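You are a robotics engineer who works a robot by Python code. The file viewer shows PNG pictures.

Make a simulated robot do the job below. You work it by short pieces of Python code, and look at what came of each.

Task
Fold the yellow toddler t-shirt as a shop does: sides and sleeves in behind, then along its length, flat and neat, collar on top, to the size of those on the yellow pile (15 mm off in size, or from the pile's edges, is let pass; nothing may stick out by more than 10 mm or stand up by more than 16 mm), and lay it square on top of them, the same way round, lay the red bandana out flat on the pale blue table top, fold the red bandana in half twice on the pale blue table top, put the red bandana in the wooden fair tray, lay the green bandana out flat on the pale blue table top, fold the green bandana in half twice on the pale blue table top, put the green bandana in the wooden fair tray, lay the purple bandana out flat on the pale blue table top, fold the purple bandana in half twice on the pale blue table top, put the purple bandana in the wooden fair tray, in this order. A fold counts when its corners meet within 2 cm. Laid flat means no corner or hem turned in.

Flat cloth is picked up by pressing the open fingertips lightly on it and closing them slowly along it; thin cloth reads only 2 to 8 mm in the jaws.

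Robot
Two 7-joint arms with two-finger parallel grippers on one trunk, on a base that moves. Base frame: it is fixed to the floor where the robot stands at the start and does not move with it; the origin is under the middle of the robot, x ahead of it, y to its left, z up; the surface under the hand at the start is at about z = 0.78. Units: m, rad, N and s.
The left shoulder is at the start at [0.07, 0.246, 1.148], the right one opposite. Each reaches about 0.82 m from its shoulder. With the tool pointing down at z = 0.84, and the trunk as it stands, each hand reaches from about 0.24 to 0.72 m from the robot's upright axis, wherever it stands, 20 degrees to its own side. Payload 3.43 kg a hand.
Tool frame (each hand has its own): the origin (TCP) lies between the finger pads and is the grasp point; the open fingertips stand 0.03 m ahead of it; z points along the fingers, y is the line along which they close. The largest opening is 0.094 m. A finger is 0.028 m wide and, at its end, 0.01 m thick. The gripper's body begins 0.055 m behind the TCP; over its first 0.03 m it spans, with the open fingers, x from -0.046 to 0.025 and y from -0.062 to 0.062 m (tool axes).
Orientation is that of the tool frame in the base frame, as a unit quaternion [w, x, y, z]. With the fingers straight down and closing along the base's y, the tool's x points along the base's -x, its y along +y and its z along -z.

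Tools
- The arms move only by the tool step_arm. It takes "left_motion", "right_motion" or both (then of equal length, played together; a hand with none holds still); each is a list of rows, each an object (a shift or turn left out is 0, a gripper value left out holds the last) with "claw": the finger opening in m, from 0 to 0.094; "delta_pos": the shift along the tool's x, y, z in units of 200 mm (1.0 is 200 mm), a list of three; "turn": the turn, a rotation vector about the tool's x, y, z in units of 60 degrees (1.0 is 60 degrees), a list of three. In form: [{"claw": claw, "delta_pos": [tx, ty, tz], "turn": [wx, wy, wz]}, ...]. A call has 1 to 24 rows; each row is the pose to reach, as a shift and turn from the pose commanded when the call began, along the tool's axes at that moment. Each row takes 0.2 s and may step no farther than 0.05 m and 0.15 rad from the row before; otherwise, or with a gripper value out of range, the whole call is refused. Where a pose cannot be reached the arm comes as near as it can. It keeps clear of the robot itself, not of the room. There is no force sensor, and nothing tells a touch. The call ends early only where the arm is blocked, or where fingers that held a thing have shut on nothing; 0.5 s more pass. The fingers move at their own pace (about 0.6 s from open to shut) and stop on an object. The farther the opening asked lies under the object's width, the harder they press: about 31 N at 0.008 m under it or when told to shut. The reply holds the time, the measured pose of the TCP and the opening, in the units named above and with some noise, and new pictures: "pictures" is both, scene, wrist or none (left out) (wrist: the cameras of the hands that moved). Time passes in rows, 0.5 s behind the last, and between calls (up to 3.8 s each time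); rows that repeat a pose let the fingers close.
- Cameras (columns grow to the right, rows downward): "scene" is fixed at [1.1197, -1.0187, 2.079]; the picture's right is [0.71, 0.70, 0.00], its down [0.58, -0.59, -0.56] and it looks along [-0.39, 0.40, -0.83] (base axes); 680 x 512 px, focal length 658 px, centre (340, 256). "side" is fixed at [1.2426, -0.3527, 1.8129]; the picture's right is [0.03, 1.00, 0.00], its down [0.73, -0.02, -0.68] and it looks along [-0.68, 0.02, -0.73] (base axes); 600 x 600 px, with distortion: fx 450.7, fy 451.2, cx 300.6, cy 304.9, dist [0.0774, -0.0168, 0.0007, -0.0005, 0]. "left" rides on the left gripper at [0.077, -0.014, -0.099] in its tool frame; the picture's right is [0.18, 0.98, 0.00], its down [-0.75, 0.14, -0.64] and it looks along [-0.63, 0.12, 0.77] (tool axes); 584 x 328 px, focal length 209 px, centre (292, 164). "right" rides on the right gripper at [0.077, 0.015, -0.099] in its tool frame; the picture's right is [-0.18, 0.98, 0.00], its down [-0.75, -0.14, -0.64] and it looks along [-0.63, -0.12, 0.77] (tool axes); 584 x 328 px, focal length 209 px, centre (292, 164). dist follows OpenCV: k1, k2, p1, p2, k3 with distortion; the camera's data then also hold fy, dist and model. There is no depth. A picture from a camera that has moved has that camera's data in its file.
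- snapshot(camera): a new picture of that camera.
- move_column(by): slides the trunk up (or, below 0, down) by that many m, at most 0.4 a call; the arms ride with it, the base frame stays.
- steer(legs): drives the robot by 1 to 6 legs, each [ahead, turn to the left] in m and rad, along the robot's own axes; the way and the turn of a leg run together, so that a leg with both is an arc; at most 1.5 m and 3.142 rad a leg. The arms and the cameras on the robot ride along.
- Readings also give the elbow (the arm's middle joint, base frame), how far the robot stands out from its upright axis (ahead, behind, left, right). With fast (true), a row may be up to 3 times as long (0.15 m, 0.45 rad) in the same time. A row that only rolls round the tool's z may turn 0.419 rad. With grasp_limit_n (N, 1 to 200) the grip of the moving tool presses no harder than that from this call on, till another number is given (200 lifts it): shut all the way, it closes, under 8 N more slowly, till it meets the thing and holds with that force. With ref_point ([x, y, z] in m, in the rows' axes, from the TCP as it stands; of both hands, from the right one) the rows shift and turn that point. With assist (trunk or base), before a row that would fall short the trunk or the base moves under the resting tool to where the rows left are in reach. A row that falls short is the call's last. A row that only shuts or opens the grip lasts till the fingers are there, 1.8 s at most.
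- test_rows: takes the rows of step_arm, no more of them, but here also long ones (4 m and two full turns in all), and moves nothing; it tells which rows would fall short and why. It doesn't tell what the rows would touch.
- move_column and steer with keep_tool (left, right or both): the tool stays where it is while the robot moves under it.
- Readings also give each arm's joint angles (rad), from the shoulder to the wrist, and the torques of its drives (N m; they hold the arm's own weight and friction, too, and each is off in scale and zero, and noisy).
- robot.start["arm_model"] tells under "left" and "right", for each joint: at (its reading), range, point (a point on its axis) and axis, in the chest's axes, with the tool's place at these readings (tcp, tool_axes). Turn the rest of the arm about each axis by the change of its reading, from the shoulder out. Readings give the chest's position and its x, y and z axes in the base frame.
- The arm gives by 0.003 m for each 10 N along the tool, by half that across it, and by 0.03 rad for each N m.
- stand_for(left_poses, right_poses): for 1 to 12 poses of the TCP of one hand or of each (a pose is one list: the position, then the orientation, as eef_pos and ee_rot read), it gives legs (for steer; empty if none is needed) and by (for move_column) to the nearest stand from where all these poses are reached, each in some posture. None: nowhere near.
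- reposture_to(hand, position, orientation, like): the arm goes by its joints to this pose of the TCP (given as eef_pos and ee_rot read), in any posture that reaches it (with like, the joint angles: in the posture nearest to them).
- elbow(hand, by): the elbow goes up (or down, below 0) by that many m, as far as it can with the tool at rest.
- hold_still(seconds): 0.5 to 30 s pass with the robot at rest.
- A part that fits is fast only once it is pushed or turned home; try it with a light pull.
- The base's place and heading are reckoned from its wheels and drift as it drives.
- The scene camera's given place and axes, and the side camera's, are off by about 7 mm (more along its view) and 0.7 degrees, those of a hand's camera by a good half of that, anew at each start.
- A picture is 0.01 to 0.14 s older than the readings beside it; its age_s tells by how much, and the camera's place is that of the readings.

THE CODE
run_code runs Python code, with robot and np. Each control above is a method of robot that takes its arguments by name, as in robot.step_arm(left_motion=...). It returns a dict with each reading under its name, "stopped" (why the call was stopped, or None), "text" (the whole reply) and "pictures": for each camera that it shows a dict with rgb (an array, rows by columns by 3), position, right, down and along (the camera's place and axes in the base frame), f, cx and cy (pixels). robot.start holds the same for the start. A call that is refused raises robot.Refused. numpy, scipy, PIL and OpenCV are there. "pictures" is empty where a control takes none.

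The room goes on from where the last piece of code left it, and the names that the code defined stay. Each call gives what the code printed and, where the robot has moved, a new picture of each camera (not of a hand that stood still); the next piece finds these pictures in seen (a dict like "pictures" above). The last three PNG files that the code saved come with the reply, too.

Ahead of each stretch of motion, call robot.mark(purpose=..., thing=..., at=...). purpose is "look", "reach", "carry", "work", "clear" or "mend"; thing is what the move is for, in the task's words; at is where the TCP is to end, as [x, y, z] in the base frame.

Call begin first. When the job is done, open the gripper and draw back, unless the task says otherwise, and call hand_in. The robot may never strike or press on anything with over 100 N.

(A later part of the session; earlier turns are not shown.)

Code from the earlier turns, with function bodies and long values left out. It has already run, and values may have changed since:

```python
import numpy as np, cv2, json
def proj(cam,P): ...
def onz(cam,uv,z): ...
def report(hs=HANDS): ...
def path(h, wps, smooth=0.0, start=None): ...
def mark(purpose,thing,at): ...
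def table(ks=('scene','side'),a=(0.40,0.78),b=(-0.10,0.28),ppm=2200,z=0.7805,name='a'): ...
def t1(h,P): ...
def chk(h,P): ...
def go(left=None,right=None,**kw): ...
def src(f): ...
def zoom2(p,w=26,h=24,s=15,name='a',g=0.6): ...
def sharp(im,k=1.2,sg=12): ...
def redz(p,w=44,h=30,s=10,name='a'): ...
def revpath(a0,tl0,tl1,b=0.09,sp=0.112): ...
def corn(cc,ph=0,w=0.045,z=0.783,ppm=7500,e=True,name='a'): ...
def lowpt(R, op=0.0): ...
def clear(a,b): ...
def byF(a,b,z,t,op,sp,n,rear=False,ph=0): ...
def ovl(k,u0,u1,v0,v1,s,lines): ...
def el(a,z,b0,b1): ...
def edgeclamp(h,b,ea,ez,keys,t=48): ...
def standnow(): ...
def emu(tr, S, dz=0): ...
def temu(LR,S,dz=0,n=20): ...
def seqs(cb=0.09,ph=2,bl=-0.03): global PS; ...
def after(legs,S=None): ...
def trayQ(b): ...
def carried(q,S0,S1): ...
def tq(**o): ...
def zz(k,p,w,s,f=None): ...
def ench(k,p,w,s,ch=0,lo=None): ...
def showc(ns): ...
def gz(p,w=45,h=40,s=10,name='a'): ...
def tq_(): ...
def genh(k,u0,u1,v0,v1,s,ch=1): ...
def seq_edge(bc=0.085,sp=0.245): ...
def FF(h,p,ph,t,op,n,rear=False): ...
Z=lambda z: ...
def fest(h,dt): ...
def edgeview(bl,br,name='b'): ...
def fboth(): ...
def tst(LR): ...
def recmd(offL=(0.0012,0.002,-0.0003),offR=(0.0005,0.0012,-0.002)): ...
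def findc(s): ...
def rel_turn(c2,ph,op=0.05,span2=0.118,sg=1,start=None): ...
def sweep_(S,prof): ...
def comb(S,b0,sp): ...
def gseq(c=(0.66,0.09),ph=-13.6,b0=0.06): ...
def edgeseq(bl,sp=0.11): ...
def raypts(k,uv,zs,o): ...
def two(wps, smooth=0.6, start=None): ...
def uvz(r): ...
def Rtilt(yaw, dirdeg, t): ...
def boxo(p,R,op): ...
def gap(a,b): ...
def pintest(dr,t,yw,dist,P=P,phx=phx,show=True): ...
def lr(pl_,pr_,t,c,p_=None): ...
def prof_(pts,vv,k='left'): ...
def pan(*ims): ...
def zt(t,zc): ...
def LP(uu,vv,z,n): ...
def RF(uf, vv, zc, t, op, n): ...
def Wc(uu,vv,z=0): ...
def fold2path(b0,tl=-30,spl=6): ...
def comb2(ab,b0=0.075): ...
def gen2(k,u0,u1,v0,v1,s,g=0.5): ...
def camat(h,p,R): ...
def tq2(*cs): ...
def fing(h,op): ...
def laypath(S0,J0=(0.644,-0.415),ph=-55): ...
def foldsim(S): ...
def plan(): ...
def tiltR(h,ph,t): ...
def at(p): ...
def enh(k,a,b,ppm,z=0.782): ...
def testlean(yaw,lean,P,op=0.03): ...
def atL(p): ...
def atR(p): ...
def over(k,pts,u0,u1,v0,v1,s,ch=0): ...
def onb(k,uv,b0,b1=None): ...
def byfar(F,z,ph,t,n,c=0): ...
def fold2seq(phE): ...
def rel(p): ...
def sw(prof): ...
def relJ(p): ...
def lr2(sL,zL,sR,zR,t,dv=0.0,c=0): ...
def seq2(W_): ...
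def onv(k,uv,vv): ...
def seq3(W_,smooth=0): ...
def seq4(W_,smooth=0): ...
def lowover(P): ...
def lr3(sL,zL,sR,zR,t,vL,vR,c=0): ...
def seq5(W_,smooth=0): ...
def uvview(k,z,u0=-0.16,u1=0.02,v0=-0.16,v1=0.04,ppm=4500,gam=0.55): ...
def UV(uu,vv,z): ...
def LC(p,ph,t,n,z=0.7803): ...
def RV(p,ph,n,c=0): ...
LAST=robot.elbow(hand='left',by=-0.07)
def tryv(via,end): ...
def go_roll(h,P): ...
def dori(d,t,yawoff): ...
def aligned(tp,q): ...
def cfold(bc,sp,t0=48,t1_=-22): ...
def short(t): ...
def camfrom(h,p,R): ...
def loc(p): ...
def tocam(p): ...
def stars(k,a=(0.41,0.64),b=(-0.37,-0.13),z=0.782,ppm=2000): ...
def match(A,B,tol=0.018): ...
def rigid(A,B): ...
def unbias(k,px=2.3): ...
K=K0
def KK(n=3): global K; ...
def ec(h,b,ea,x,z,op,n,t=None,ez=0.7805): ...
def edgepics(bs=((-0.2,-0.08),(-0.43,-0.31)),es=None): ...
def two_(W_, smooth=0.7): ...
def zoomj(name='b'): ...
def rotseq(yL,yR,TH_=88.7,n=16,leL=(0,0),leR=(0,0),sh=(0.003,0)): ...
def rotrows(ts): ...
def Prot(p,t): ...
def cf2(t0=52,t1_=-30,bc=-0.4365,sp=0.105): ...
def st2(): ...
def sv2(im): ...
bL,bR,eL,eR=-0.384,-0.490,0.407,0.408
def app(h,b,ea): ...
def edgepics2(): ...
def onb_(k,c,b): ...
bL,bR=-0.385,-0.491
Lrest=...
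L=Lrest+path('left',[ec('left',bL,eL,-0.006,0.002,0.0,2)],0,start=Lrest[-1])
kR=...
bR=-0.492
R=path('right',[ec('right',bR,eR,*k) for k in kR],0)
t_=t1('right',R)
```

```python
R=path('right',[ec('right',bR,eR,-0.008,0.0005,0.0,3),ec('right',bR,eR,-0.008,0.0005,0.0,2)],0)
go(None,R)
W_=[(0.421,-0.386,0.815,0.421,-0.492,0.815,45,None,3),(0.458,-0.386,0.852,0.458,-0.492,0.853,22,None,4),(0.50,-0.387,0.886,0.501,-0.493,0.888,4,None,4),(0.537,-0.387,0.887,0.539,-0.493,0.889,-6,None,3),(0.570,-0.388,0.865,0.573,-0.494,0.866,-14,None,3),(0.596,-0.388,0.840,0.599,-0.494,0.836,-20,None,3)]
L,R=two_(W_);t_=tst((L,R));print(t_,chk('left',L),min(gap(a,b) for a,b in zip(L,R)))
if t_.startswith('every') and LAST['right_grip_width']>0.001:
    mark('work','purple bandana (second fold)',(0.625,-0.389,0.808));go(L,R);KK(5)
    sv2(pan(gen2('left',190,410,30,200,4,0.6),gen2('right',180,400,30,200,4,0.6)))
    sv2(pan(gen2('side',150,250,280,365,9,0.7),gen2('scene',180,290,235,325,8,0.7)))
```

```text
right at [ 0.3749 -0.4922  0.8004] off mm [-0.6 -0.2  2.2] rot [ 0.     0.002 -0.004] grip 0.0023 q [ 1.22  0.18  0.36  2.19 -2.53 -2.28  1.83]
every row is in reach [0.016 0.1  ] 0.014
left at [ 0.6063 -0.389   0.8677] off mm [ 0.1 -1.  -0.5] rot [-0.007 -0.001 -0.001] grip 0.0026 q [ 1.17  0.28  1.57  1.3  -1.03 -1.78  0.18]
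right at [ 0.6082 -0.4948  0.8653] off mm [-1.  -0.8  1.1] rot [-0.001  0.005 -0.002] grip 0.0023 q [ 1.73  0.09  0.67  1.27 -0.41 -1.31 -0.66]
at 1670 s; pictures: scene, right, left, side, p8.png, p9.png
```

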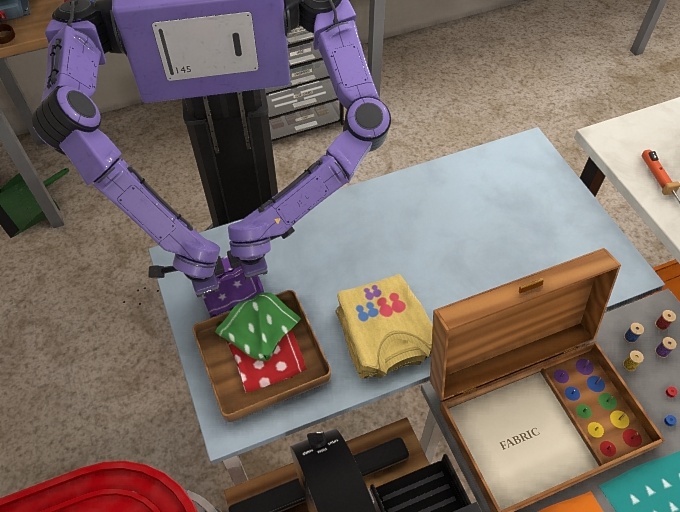

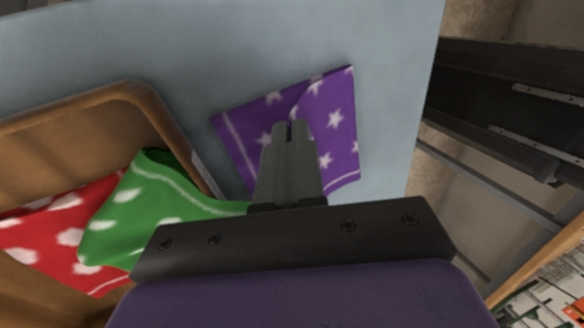

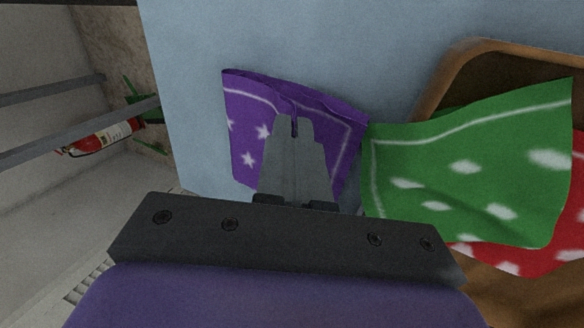

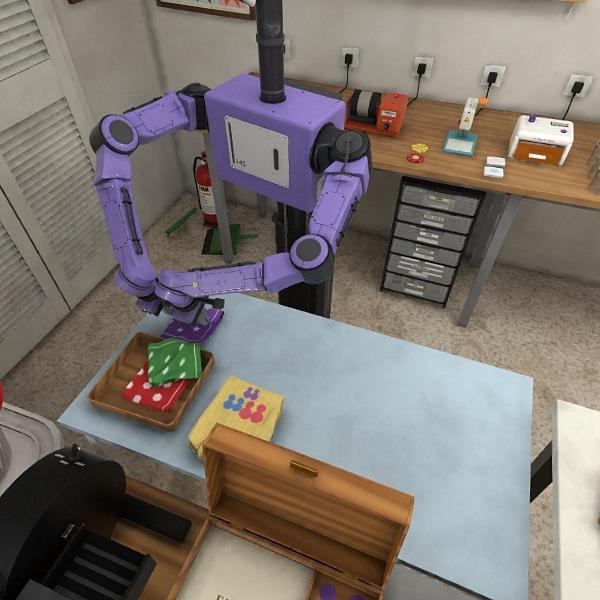

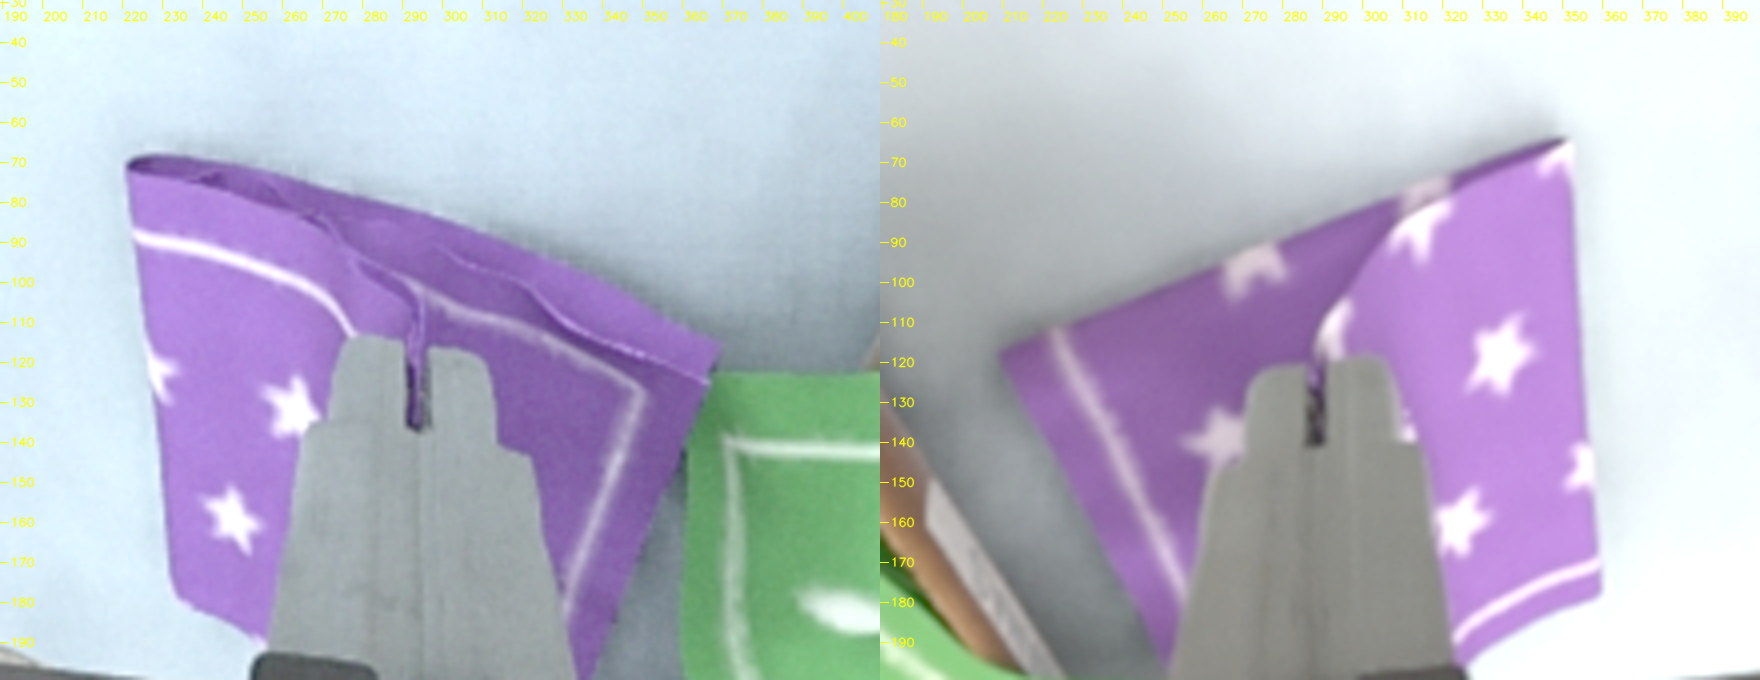

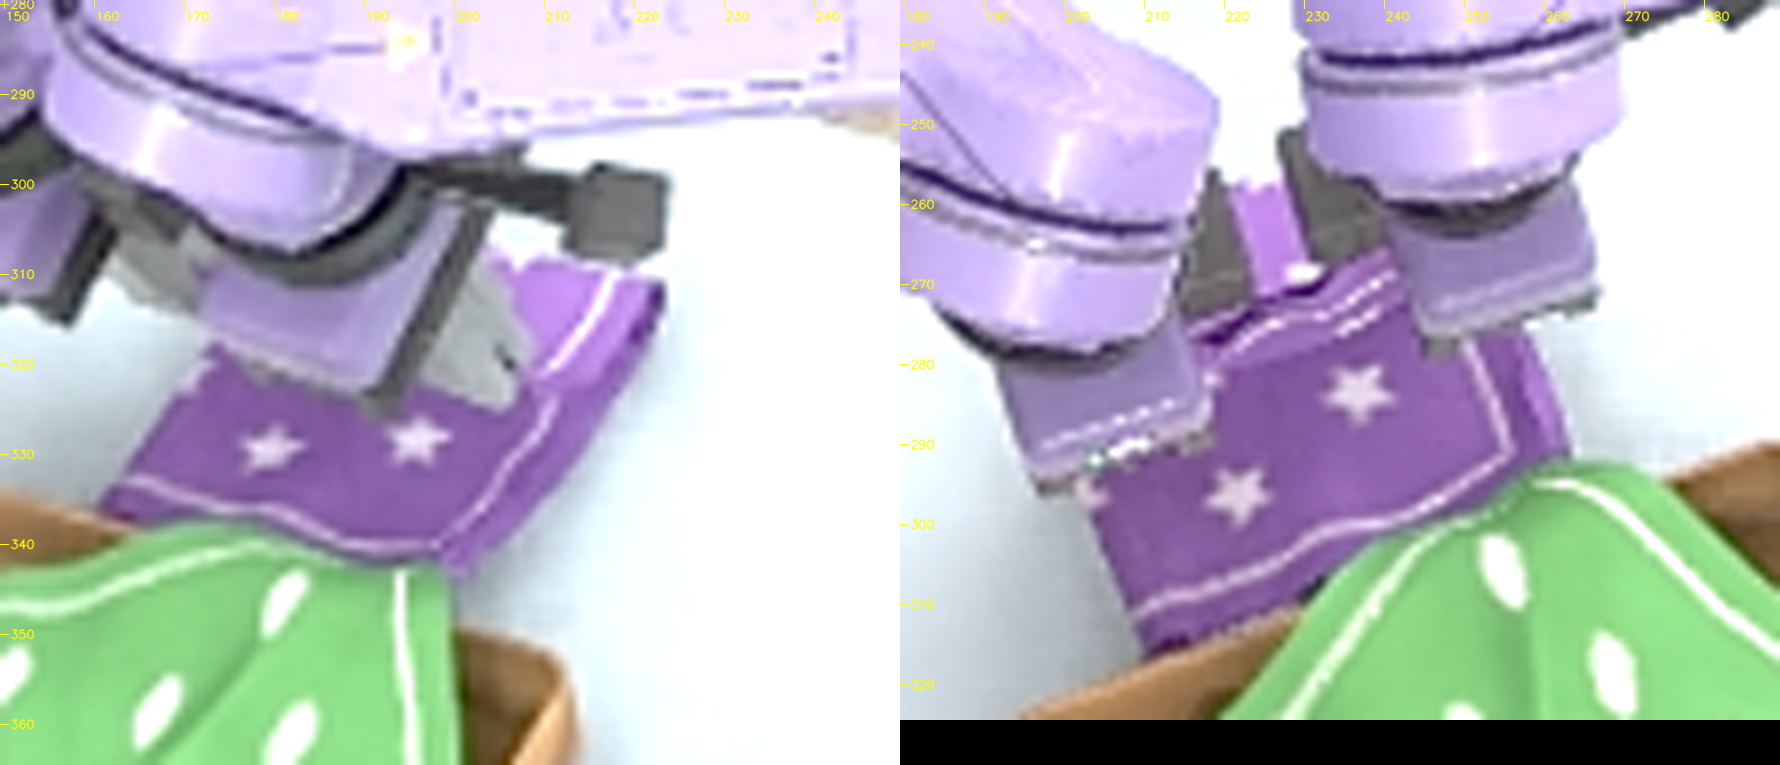

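```python
print('fold L',tq(left=(221,71),side=(223.3,311.5),right=(360,178)),onz(K['left'],np.array((221,71.)),0.786))
print('J',tq(left=(369.5,115.5),side=(200.7,344.3),scene=(263.5,292)),'Pd',tq(left=(367.5,125),scene=(261,292.3)))
print('fold R',tq(right=(352.5,66),left=(233,178)),onz(K['right'],np.array((352.5,66.)),0.785),'far R',onz(K['right'],np.array((209,118.)),0.783))
for uv in[(245,78),(268,85),(279,95),(291,103),(294,112)]:print(uv,onb_('left',uv,-0.371))
```

```text
fold L (array([ 0.512 , -0.376 ,  0.7978]), [1.2, 1.3, 1.2]) [ 0.50311616 -0.38193463  0.786     ]
J (array([ 0.644 , -0.3754,  0.7987]), [1.4, 0.6, 1.8]) Pd (array([ 0.6451, -0.3814,  0.8035]), [1.5, 1.5])
fold R (array([ 0.5188, -0.5131,  0.7899]), [0.2, 0.2]) [ 0.51602055 -0.51141874  0.785     ] far R [ 0.65322133 -0.50449739  0.783     ]
(245, 78) [ 0.5434 -0.371   0.8121]
(268, 85) [ 0.5632 -0.371   0.8113]
(279, 95) [ 0.5775 -0.371   0.8231]
(291, 103) [ 0.5895 -0.371   0.8297]
(294, 112) [ 0.596  -0.371   0.8414]
at 1670 s; pictures: none, as the robot has not moved
```

```python
W_=[(0.610,-0.392,0.836,0.612,-0.4975,0.824,-24,None,2),(0.618,-0.394,0.823,0.620,-0.4995,0.810,-28,None,2),(0.622,-0.395,0.809,0.625,-0.5005,0.797,-31,None,3)]
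L,R=two_(W_,0.5);t_=tst((L,R));print(t_,chk('left',L),min(gap(a,b) for a,b in zip(L,R)),[round(boxo(*x[-1])[:,2].min(),3) for x in(L,R)])
B=boxo(*R[-1]);print(B[B[:,0]>0.665][:,2].min())
if t_.startswith('every'):
    go(L,R);KK(5)
    sv2(pan(gen2('left',180,380,40,200,5,0.6),gen2('right',200,400,40,200,5,0.6)))
    sv2(pan(gen2('side',170,240,295,360,12,0.7)))
```

```text
every row is in reach [0.009 0.035] 0.016 [0.804, 0.792]
0.8379268599152561
left at [ 0.6371 -0.3969  0.8343] off mm [-0.3 -1.9 -0.4] rot [-0.004  0.001 -0.004] grip 0.0026 q [ 1.12  0.03  1.59  0.73 -0.83 -1.94 -0.08]
right at [ 0.6399 -0.5012  0.8232] off mm [-0.5 -0.7  0.5] rot [ 0.     0.003 -0.003] grip 0.0023 q [ 1.36 -0.11  0.7   0.53 -0.14 -1.82 -0.72]
at 1672 s; pictures: scene, right, left, side, p10.png, p11.png
```

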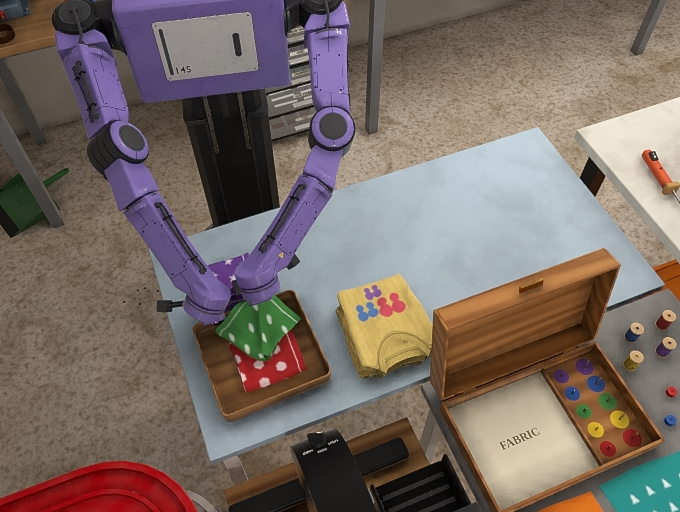

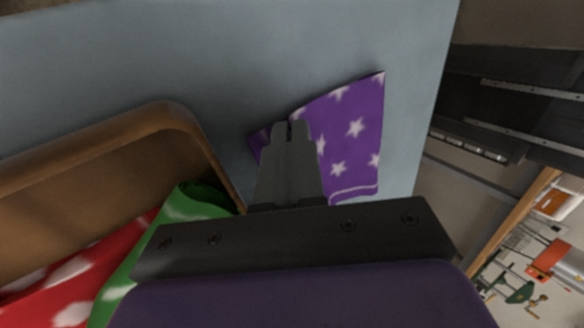

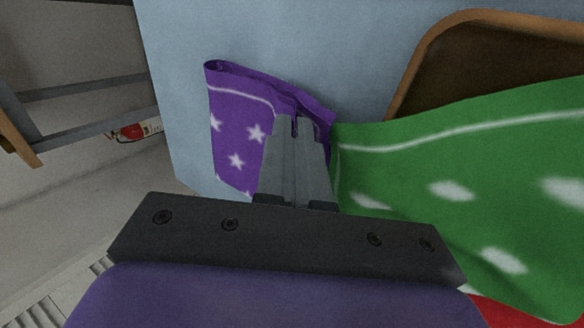

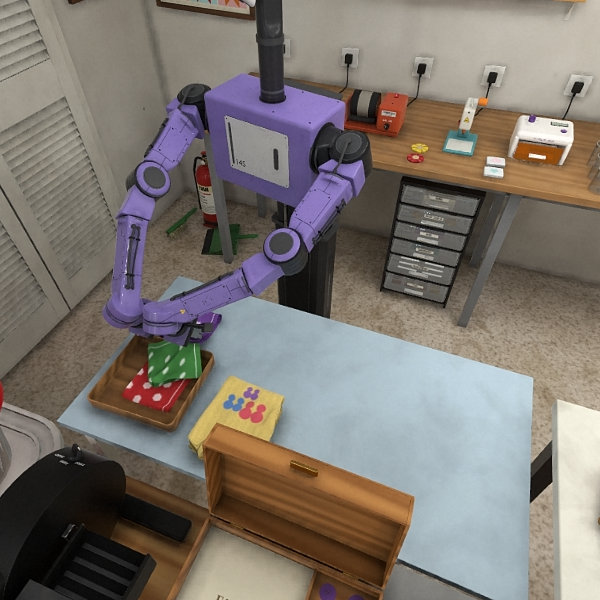

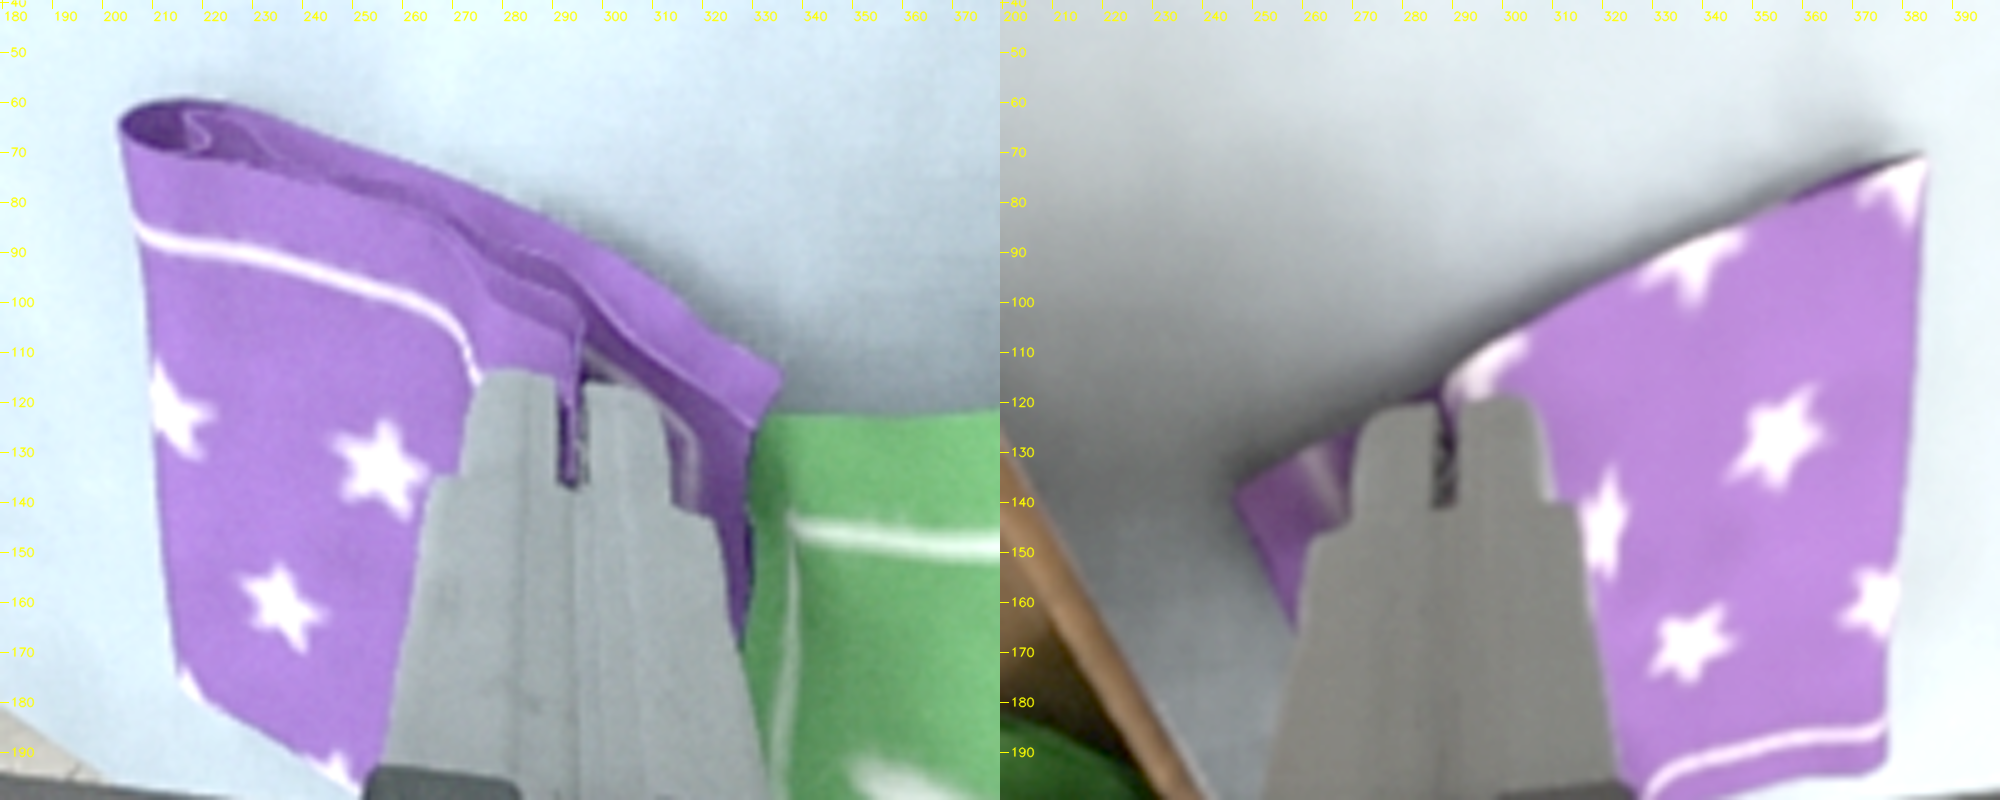

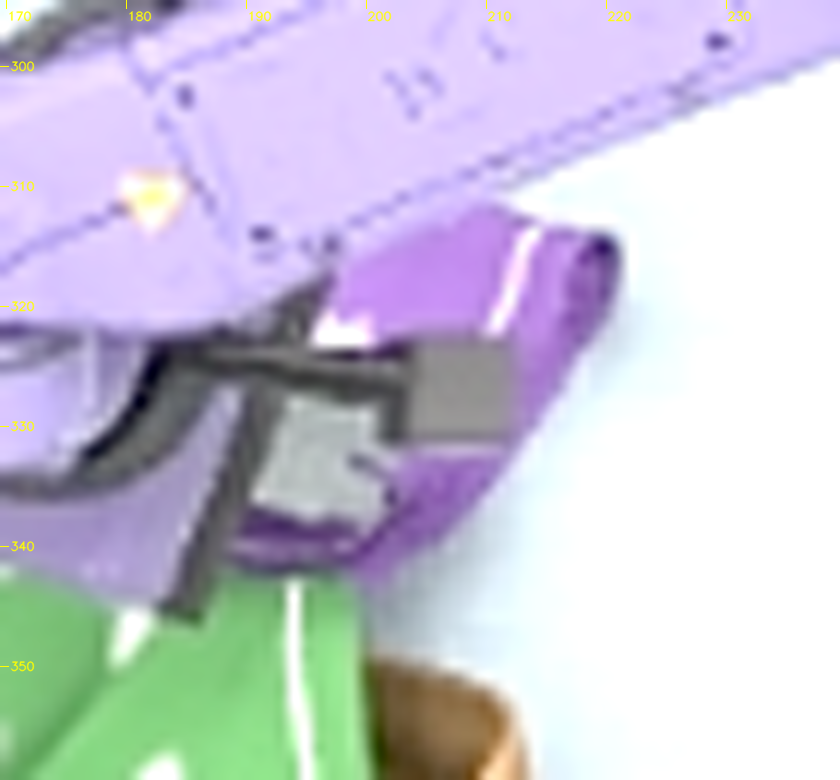

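```python
import time
for f in (two_,tiltR,go,KK,sv2,table,genh,gen2,tq,mark):
    print(src(f))
report()
```

```text
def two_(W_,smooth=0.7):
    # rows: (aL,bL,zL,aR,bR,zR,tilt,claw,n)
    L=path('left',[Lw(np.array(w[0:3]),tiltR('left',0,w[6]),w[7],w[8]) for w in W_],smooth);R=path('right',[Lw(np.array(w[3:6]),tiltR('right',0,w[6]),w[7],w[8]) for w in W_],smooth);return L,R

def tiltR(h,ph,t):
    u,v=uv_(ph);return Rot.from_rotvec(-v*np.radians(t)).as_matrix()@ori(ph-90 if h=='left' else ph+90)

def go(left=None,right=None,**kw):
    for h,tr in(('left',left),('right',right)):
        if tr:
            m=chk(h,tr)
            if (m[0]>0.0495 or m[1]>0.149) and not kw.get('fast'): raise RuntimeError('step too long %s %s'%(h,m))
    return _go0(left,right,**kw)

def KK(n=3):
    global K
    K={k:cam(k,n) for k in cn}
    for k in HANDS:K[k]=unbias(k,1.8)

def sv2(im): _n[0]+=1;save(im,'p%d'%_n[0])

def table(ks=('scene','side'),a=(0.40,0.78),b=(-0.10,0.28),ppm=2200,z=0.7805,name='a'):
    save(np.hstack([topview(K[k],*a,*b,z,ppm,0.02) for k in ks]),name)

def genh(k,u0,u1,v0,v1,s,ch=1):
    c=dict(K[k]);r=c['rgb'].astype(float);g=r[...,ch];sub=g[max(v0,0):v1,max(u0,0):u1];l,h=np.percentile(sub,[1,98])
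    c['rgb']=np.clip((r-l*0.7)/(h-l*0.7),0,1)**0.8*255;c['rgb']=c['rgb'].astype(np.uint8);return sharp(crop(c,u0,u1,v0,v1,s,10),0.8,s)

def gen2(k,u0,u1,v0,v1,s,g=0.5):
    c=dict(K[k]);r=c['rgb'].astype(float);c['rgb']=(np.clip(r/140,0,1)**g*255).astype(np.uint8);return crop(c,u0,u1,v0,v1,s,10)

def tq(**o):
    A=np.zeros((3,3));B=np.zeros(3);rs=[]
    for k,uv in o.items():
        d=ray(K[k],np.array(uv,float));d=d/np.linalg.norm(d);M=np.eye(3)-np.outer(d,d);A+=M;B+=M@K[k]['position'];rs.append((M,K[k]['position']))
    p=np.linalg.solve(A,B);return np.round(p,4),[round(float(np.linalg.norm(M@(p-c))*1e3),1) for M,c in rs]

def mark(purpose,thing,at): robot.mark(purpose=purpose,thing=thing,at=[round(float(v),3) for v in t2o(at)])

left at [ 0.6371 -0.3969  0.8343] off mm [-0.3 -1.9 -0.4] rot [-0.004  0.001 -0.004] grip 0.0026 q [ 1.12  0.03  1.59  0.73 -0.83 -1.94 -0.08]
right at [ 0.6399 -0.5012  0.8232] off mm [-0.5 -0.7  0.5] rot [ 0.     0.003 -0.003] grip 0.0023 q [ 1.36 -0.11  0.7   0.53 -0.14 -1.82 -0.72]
at 1672 s; pictures: none, as the robot has not moved
```

```python
KK(3)
table(a=(0.42,0.92),b=(-0.62,-0.26),ppm=1700,z=0.79,name='q1001')
sv2(np.vstack([K['left']['rgb'],K['right']['rgb']]))
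sv2(K['scene']['rgb'])
print(K['left'].keys())
```

```text
dict_keys(['position', 'right', 'down', 'along', 'f', 'cx', 'cy', 'age_s', 'rgb', 'reading', 'raw'])
at 1672 s; pictures: q1001.png, p12.png, p13.png
```

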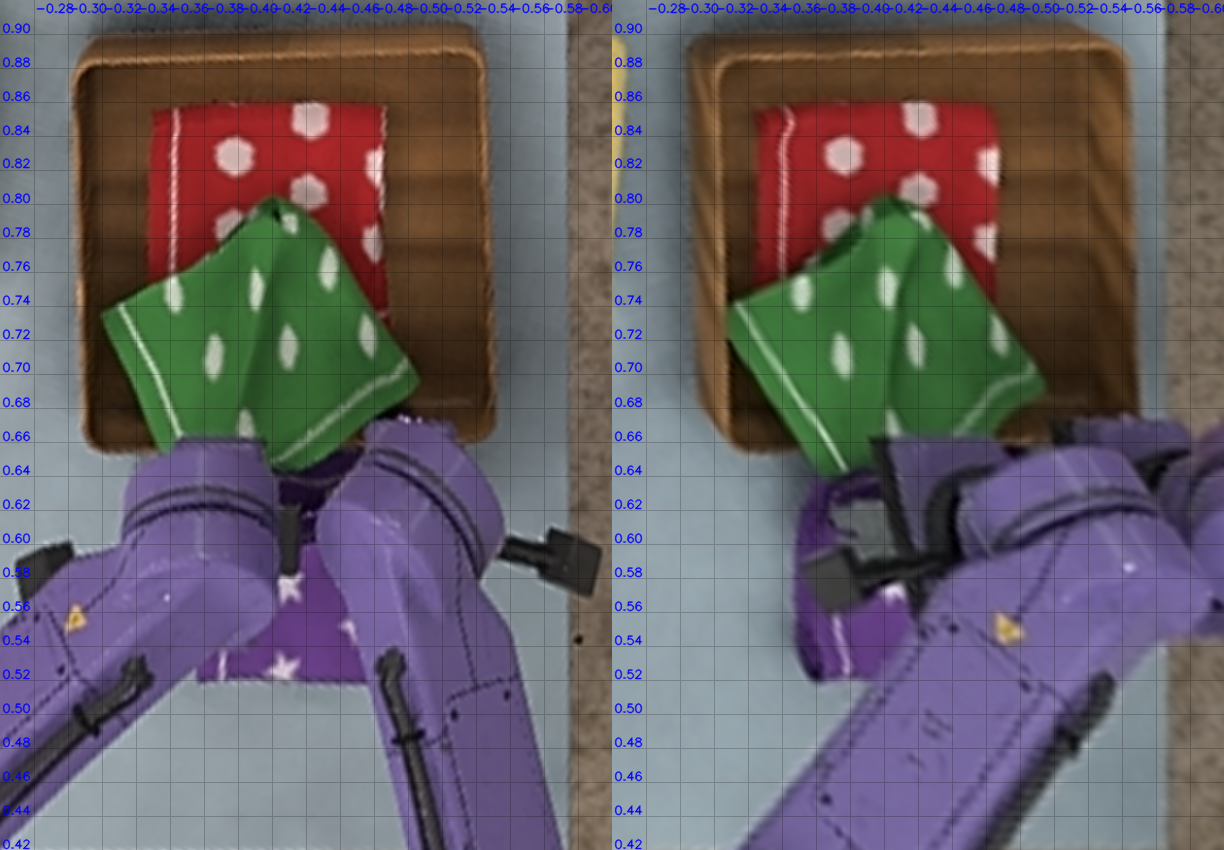

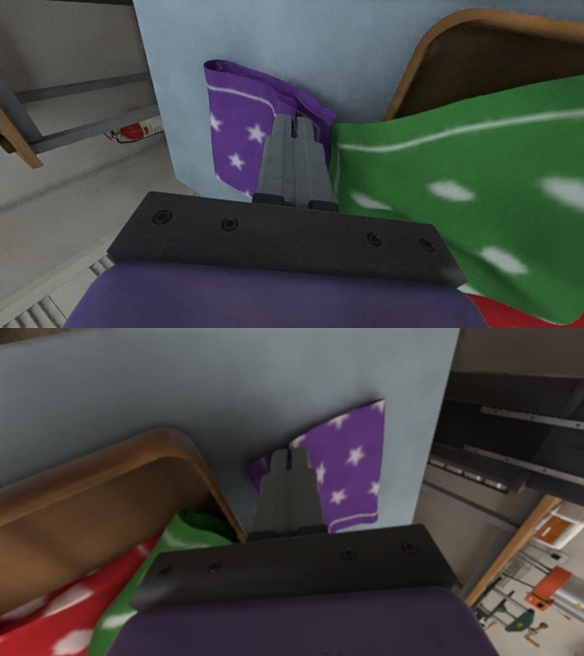

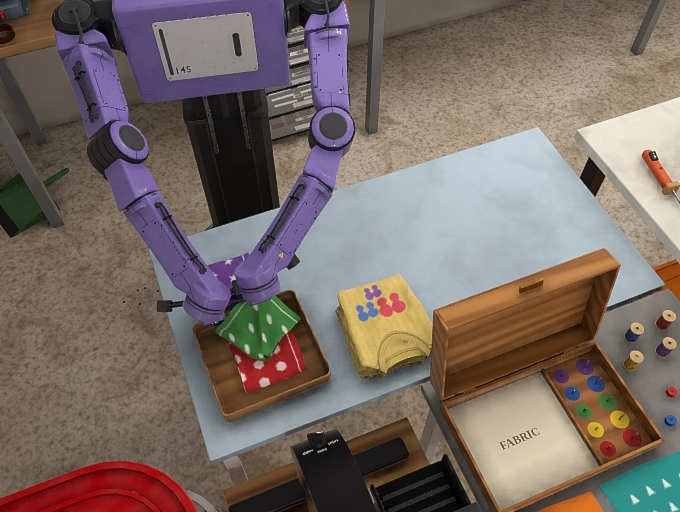

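```python
W_=[(0.625,-0.395,0.8125,0.628,-0.5005,0.800,-29,0.017,3),
(0.634,-0.395,0.825,0.6365,-0.5005,0.810,-21,0.023,3),
(0.643,-0.393,0.851,0.647,-0.502,0.838,-10,0.028,3),
(0.635,-0.370,0.885,0.635,-0.525,0.880,0,0.02,4)]
L,R=two_(W_,0.4)
print(len(L),len(R));tst((L,R))
mark('clear','purple bandana',(0.635,-0.37,0.915))
go(L,R)
KK(3)
table(a=(0.42,0.92),b=(-0.62,-0.26),ppm=1700,z=0.79,name='q1002')
sv2(np.vstack([genh('left',130,450,20,220,3,0),genh('right',130,450,20,220,3,0)]))
```

```text
13 13
left at [ 0.635  -0.3715  0.9146] off mm [ 0.  -1.5 -0.4] rot [-0.005  0.003 -0.006] grip 0.0191 q [ 1.3   0.42  1.52  1.61 -1.3  -1.7   0.34]
right at [ 0.6351 -0.5255  0.9104] off mm [ 0.1 -0.5  0.4] rot [ 0.001  0.004 -0.003] grip 0.0203 q [ 2.    0.19  0.57  1.59 -0.72 -0.88 -0.63]
at 1675 s; pictures: scene, right, left, side, q1002.png, p14.png
```

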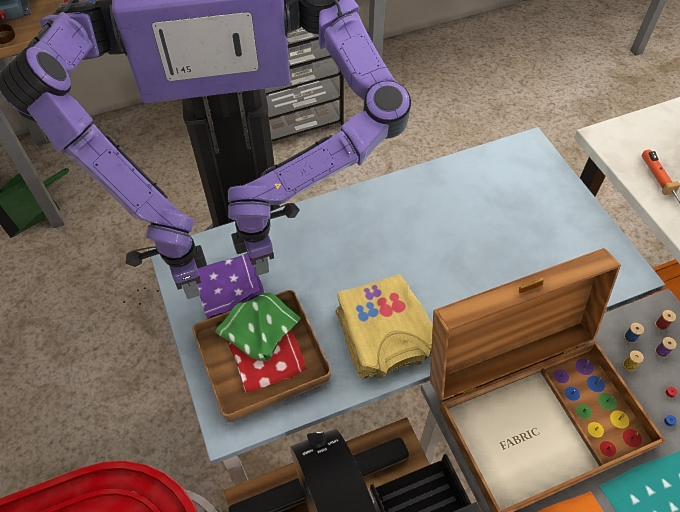

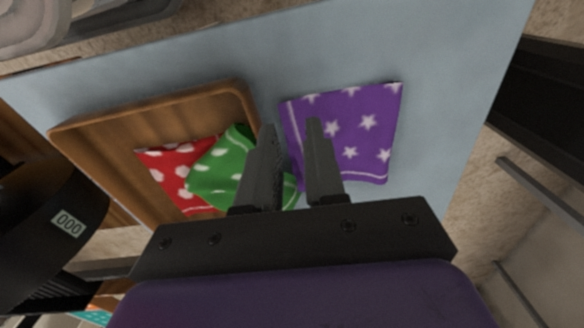

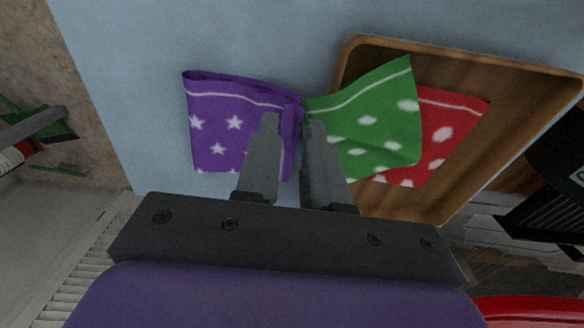

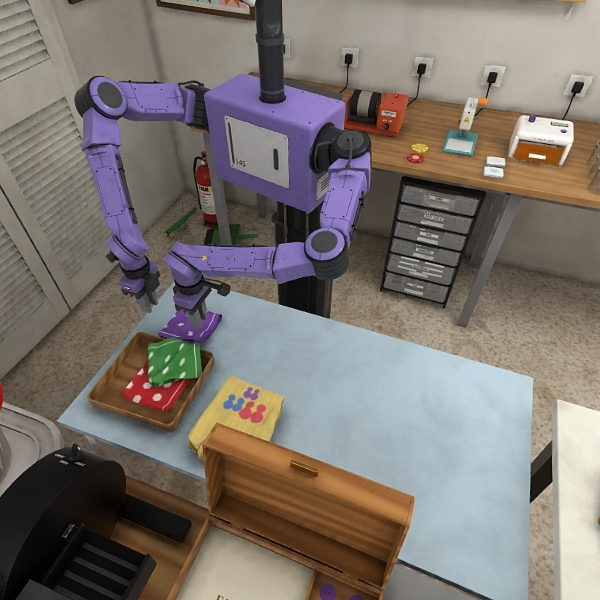

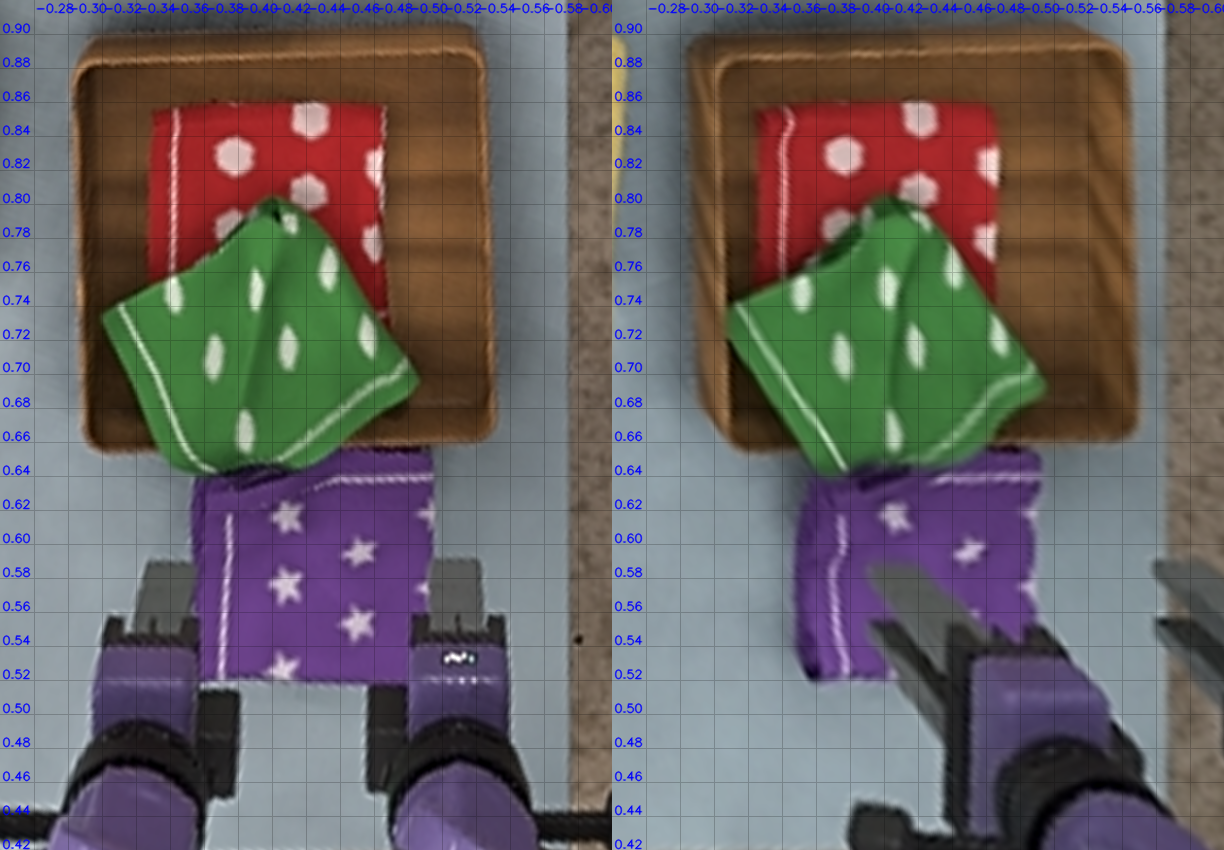

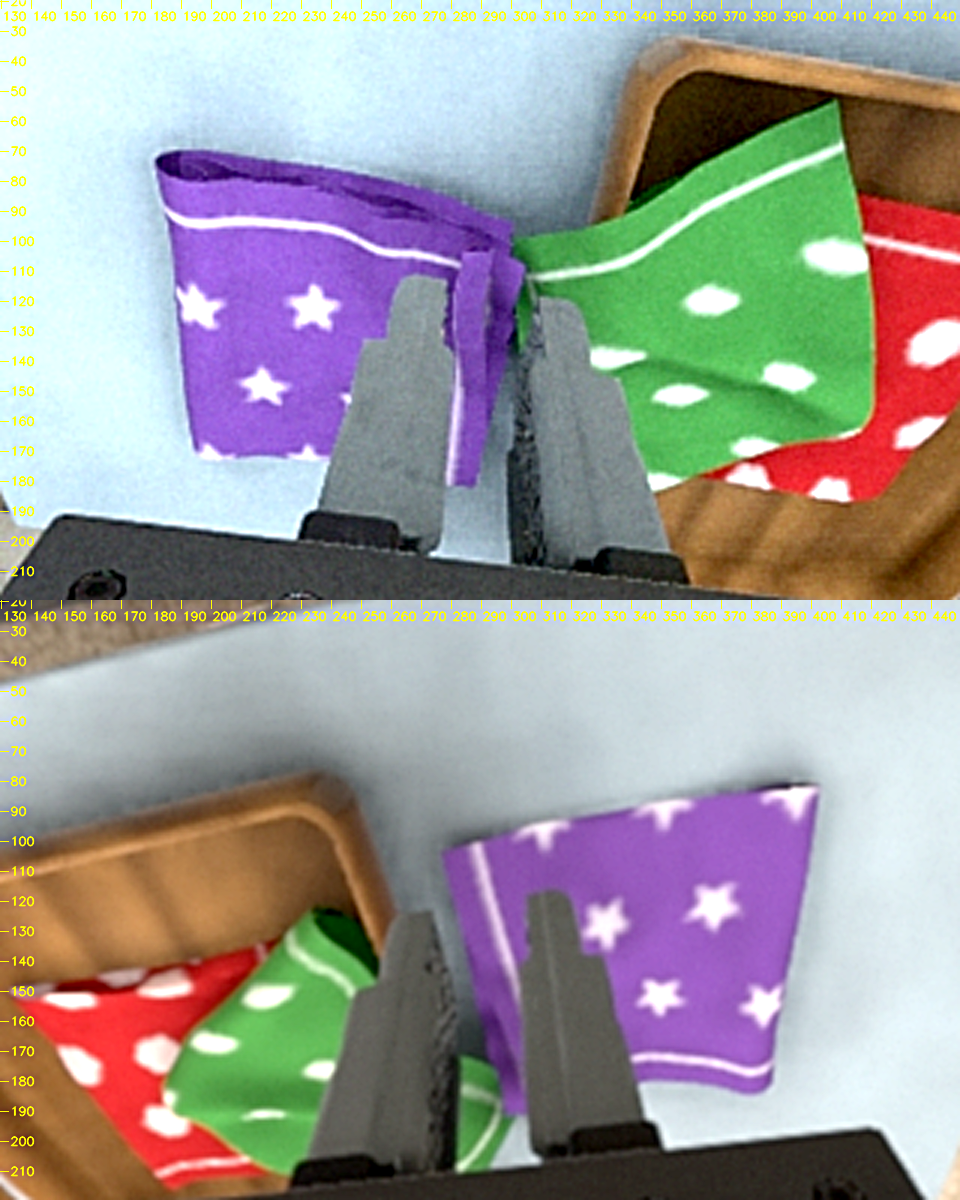

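```python
KK(8)
P0=np.array([0.635,-0.385,0.805])
ims=[]
for k in ('scene','side'):
    u0,v0=np.round(proj(K[k],P0)).astype(int).ravel()[:2]
    print(k,u0,v0)
    ims.append(genh(k,u0-28,u0+28,v0-24,v0+24,12,0))
sv2(np.hstack(ims))
sv2(genh('left',255,325,80,150,13,0))
sv2(genh('right',265,335,140,210,13,0))
```

```text
scene 259 289
side 199 339
at 1675 s; pictures: p15.png, p16.png, p17.png
```

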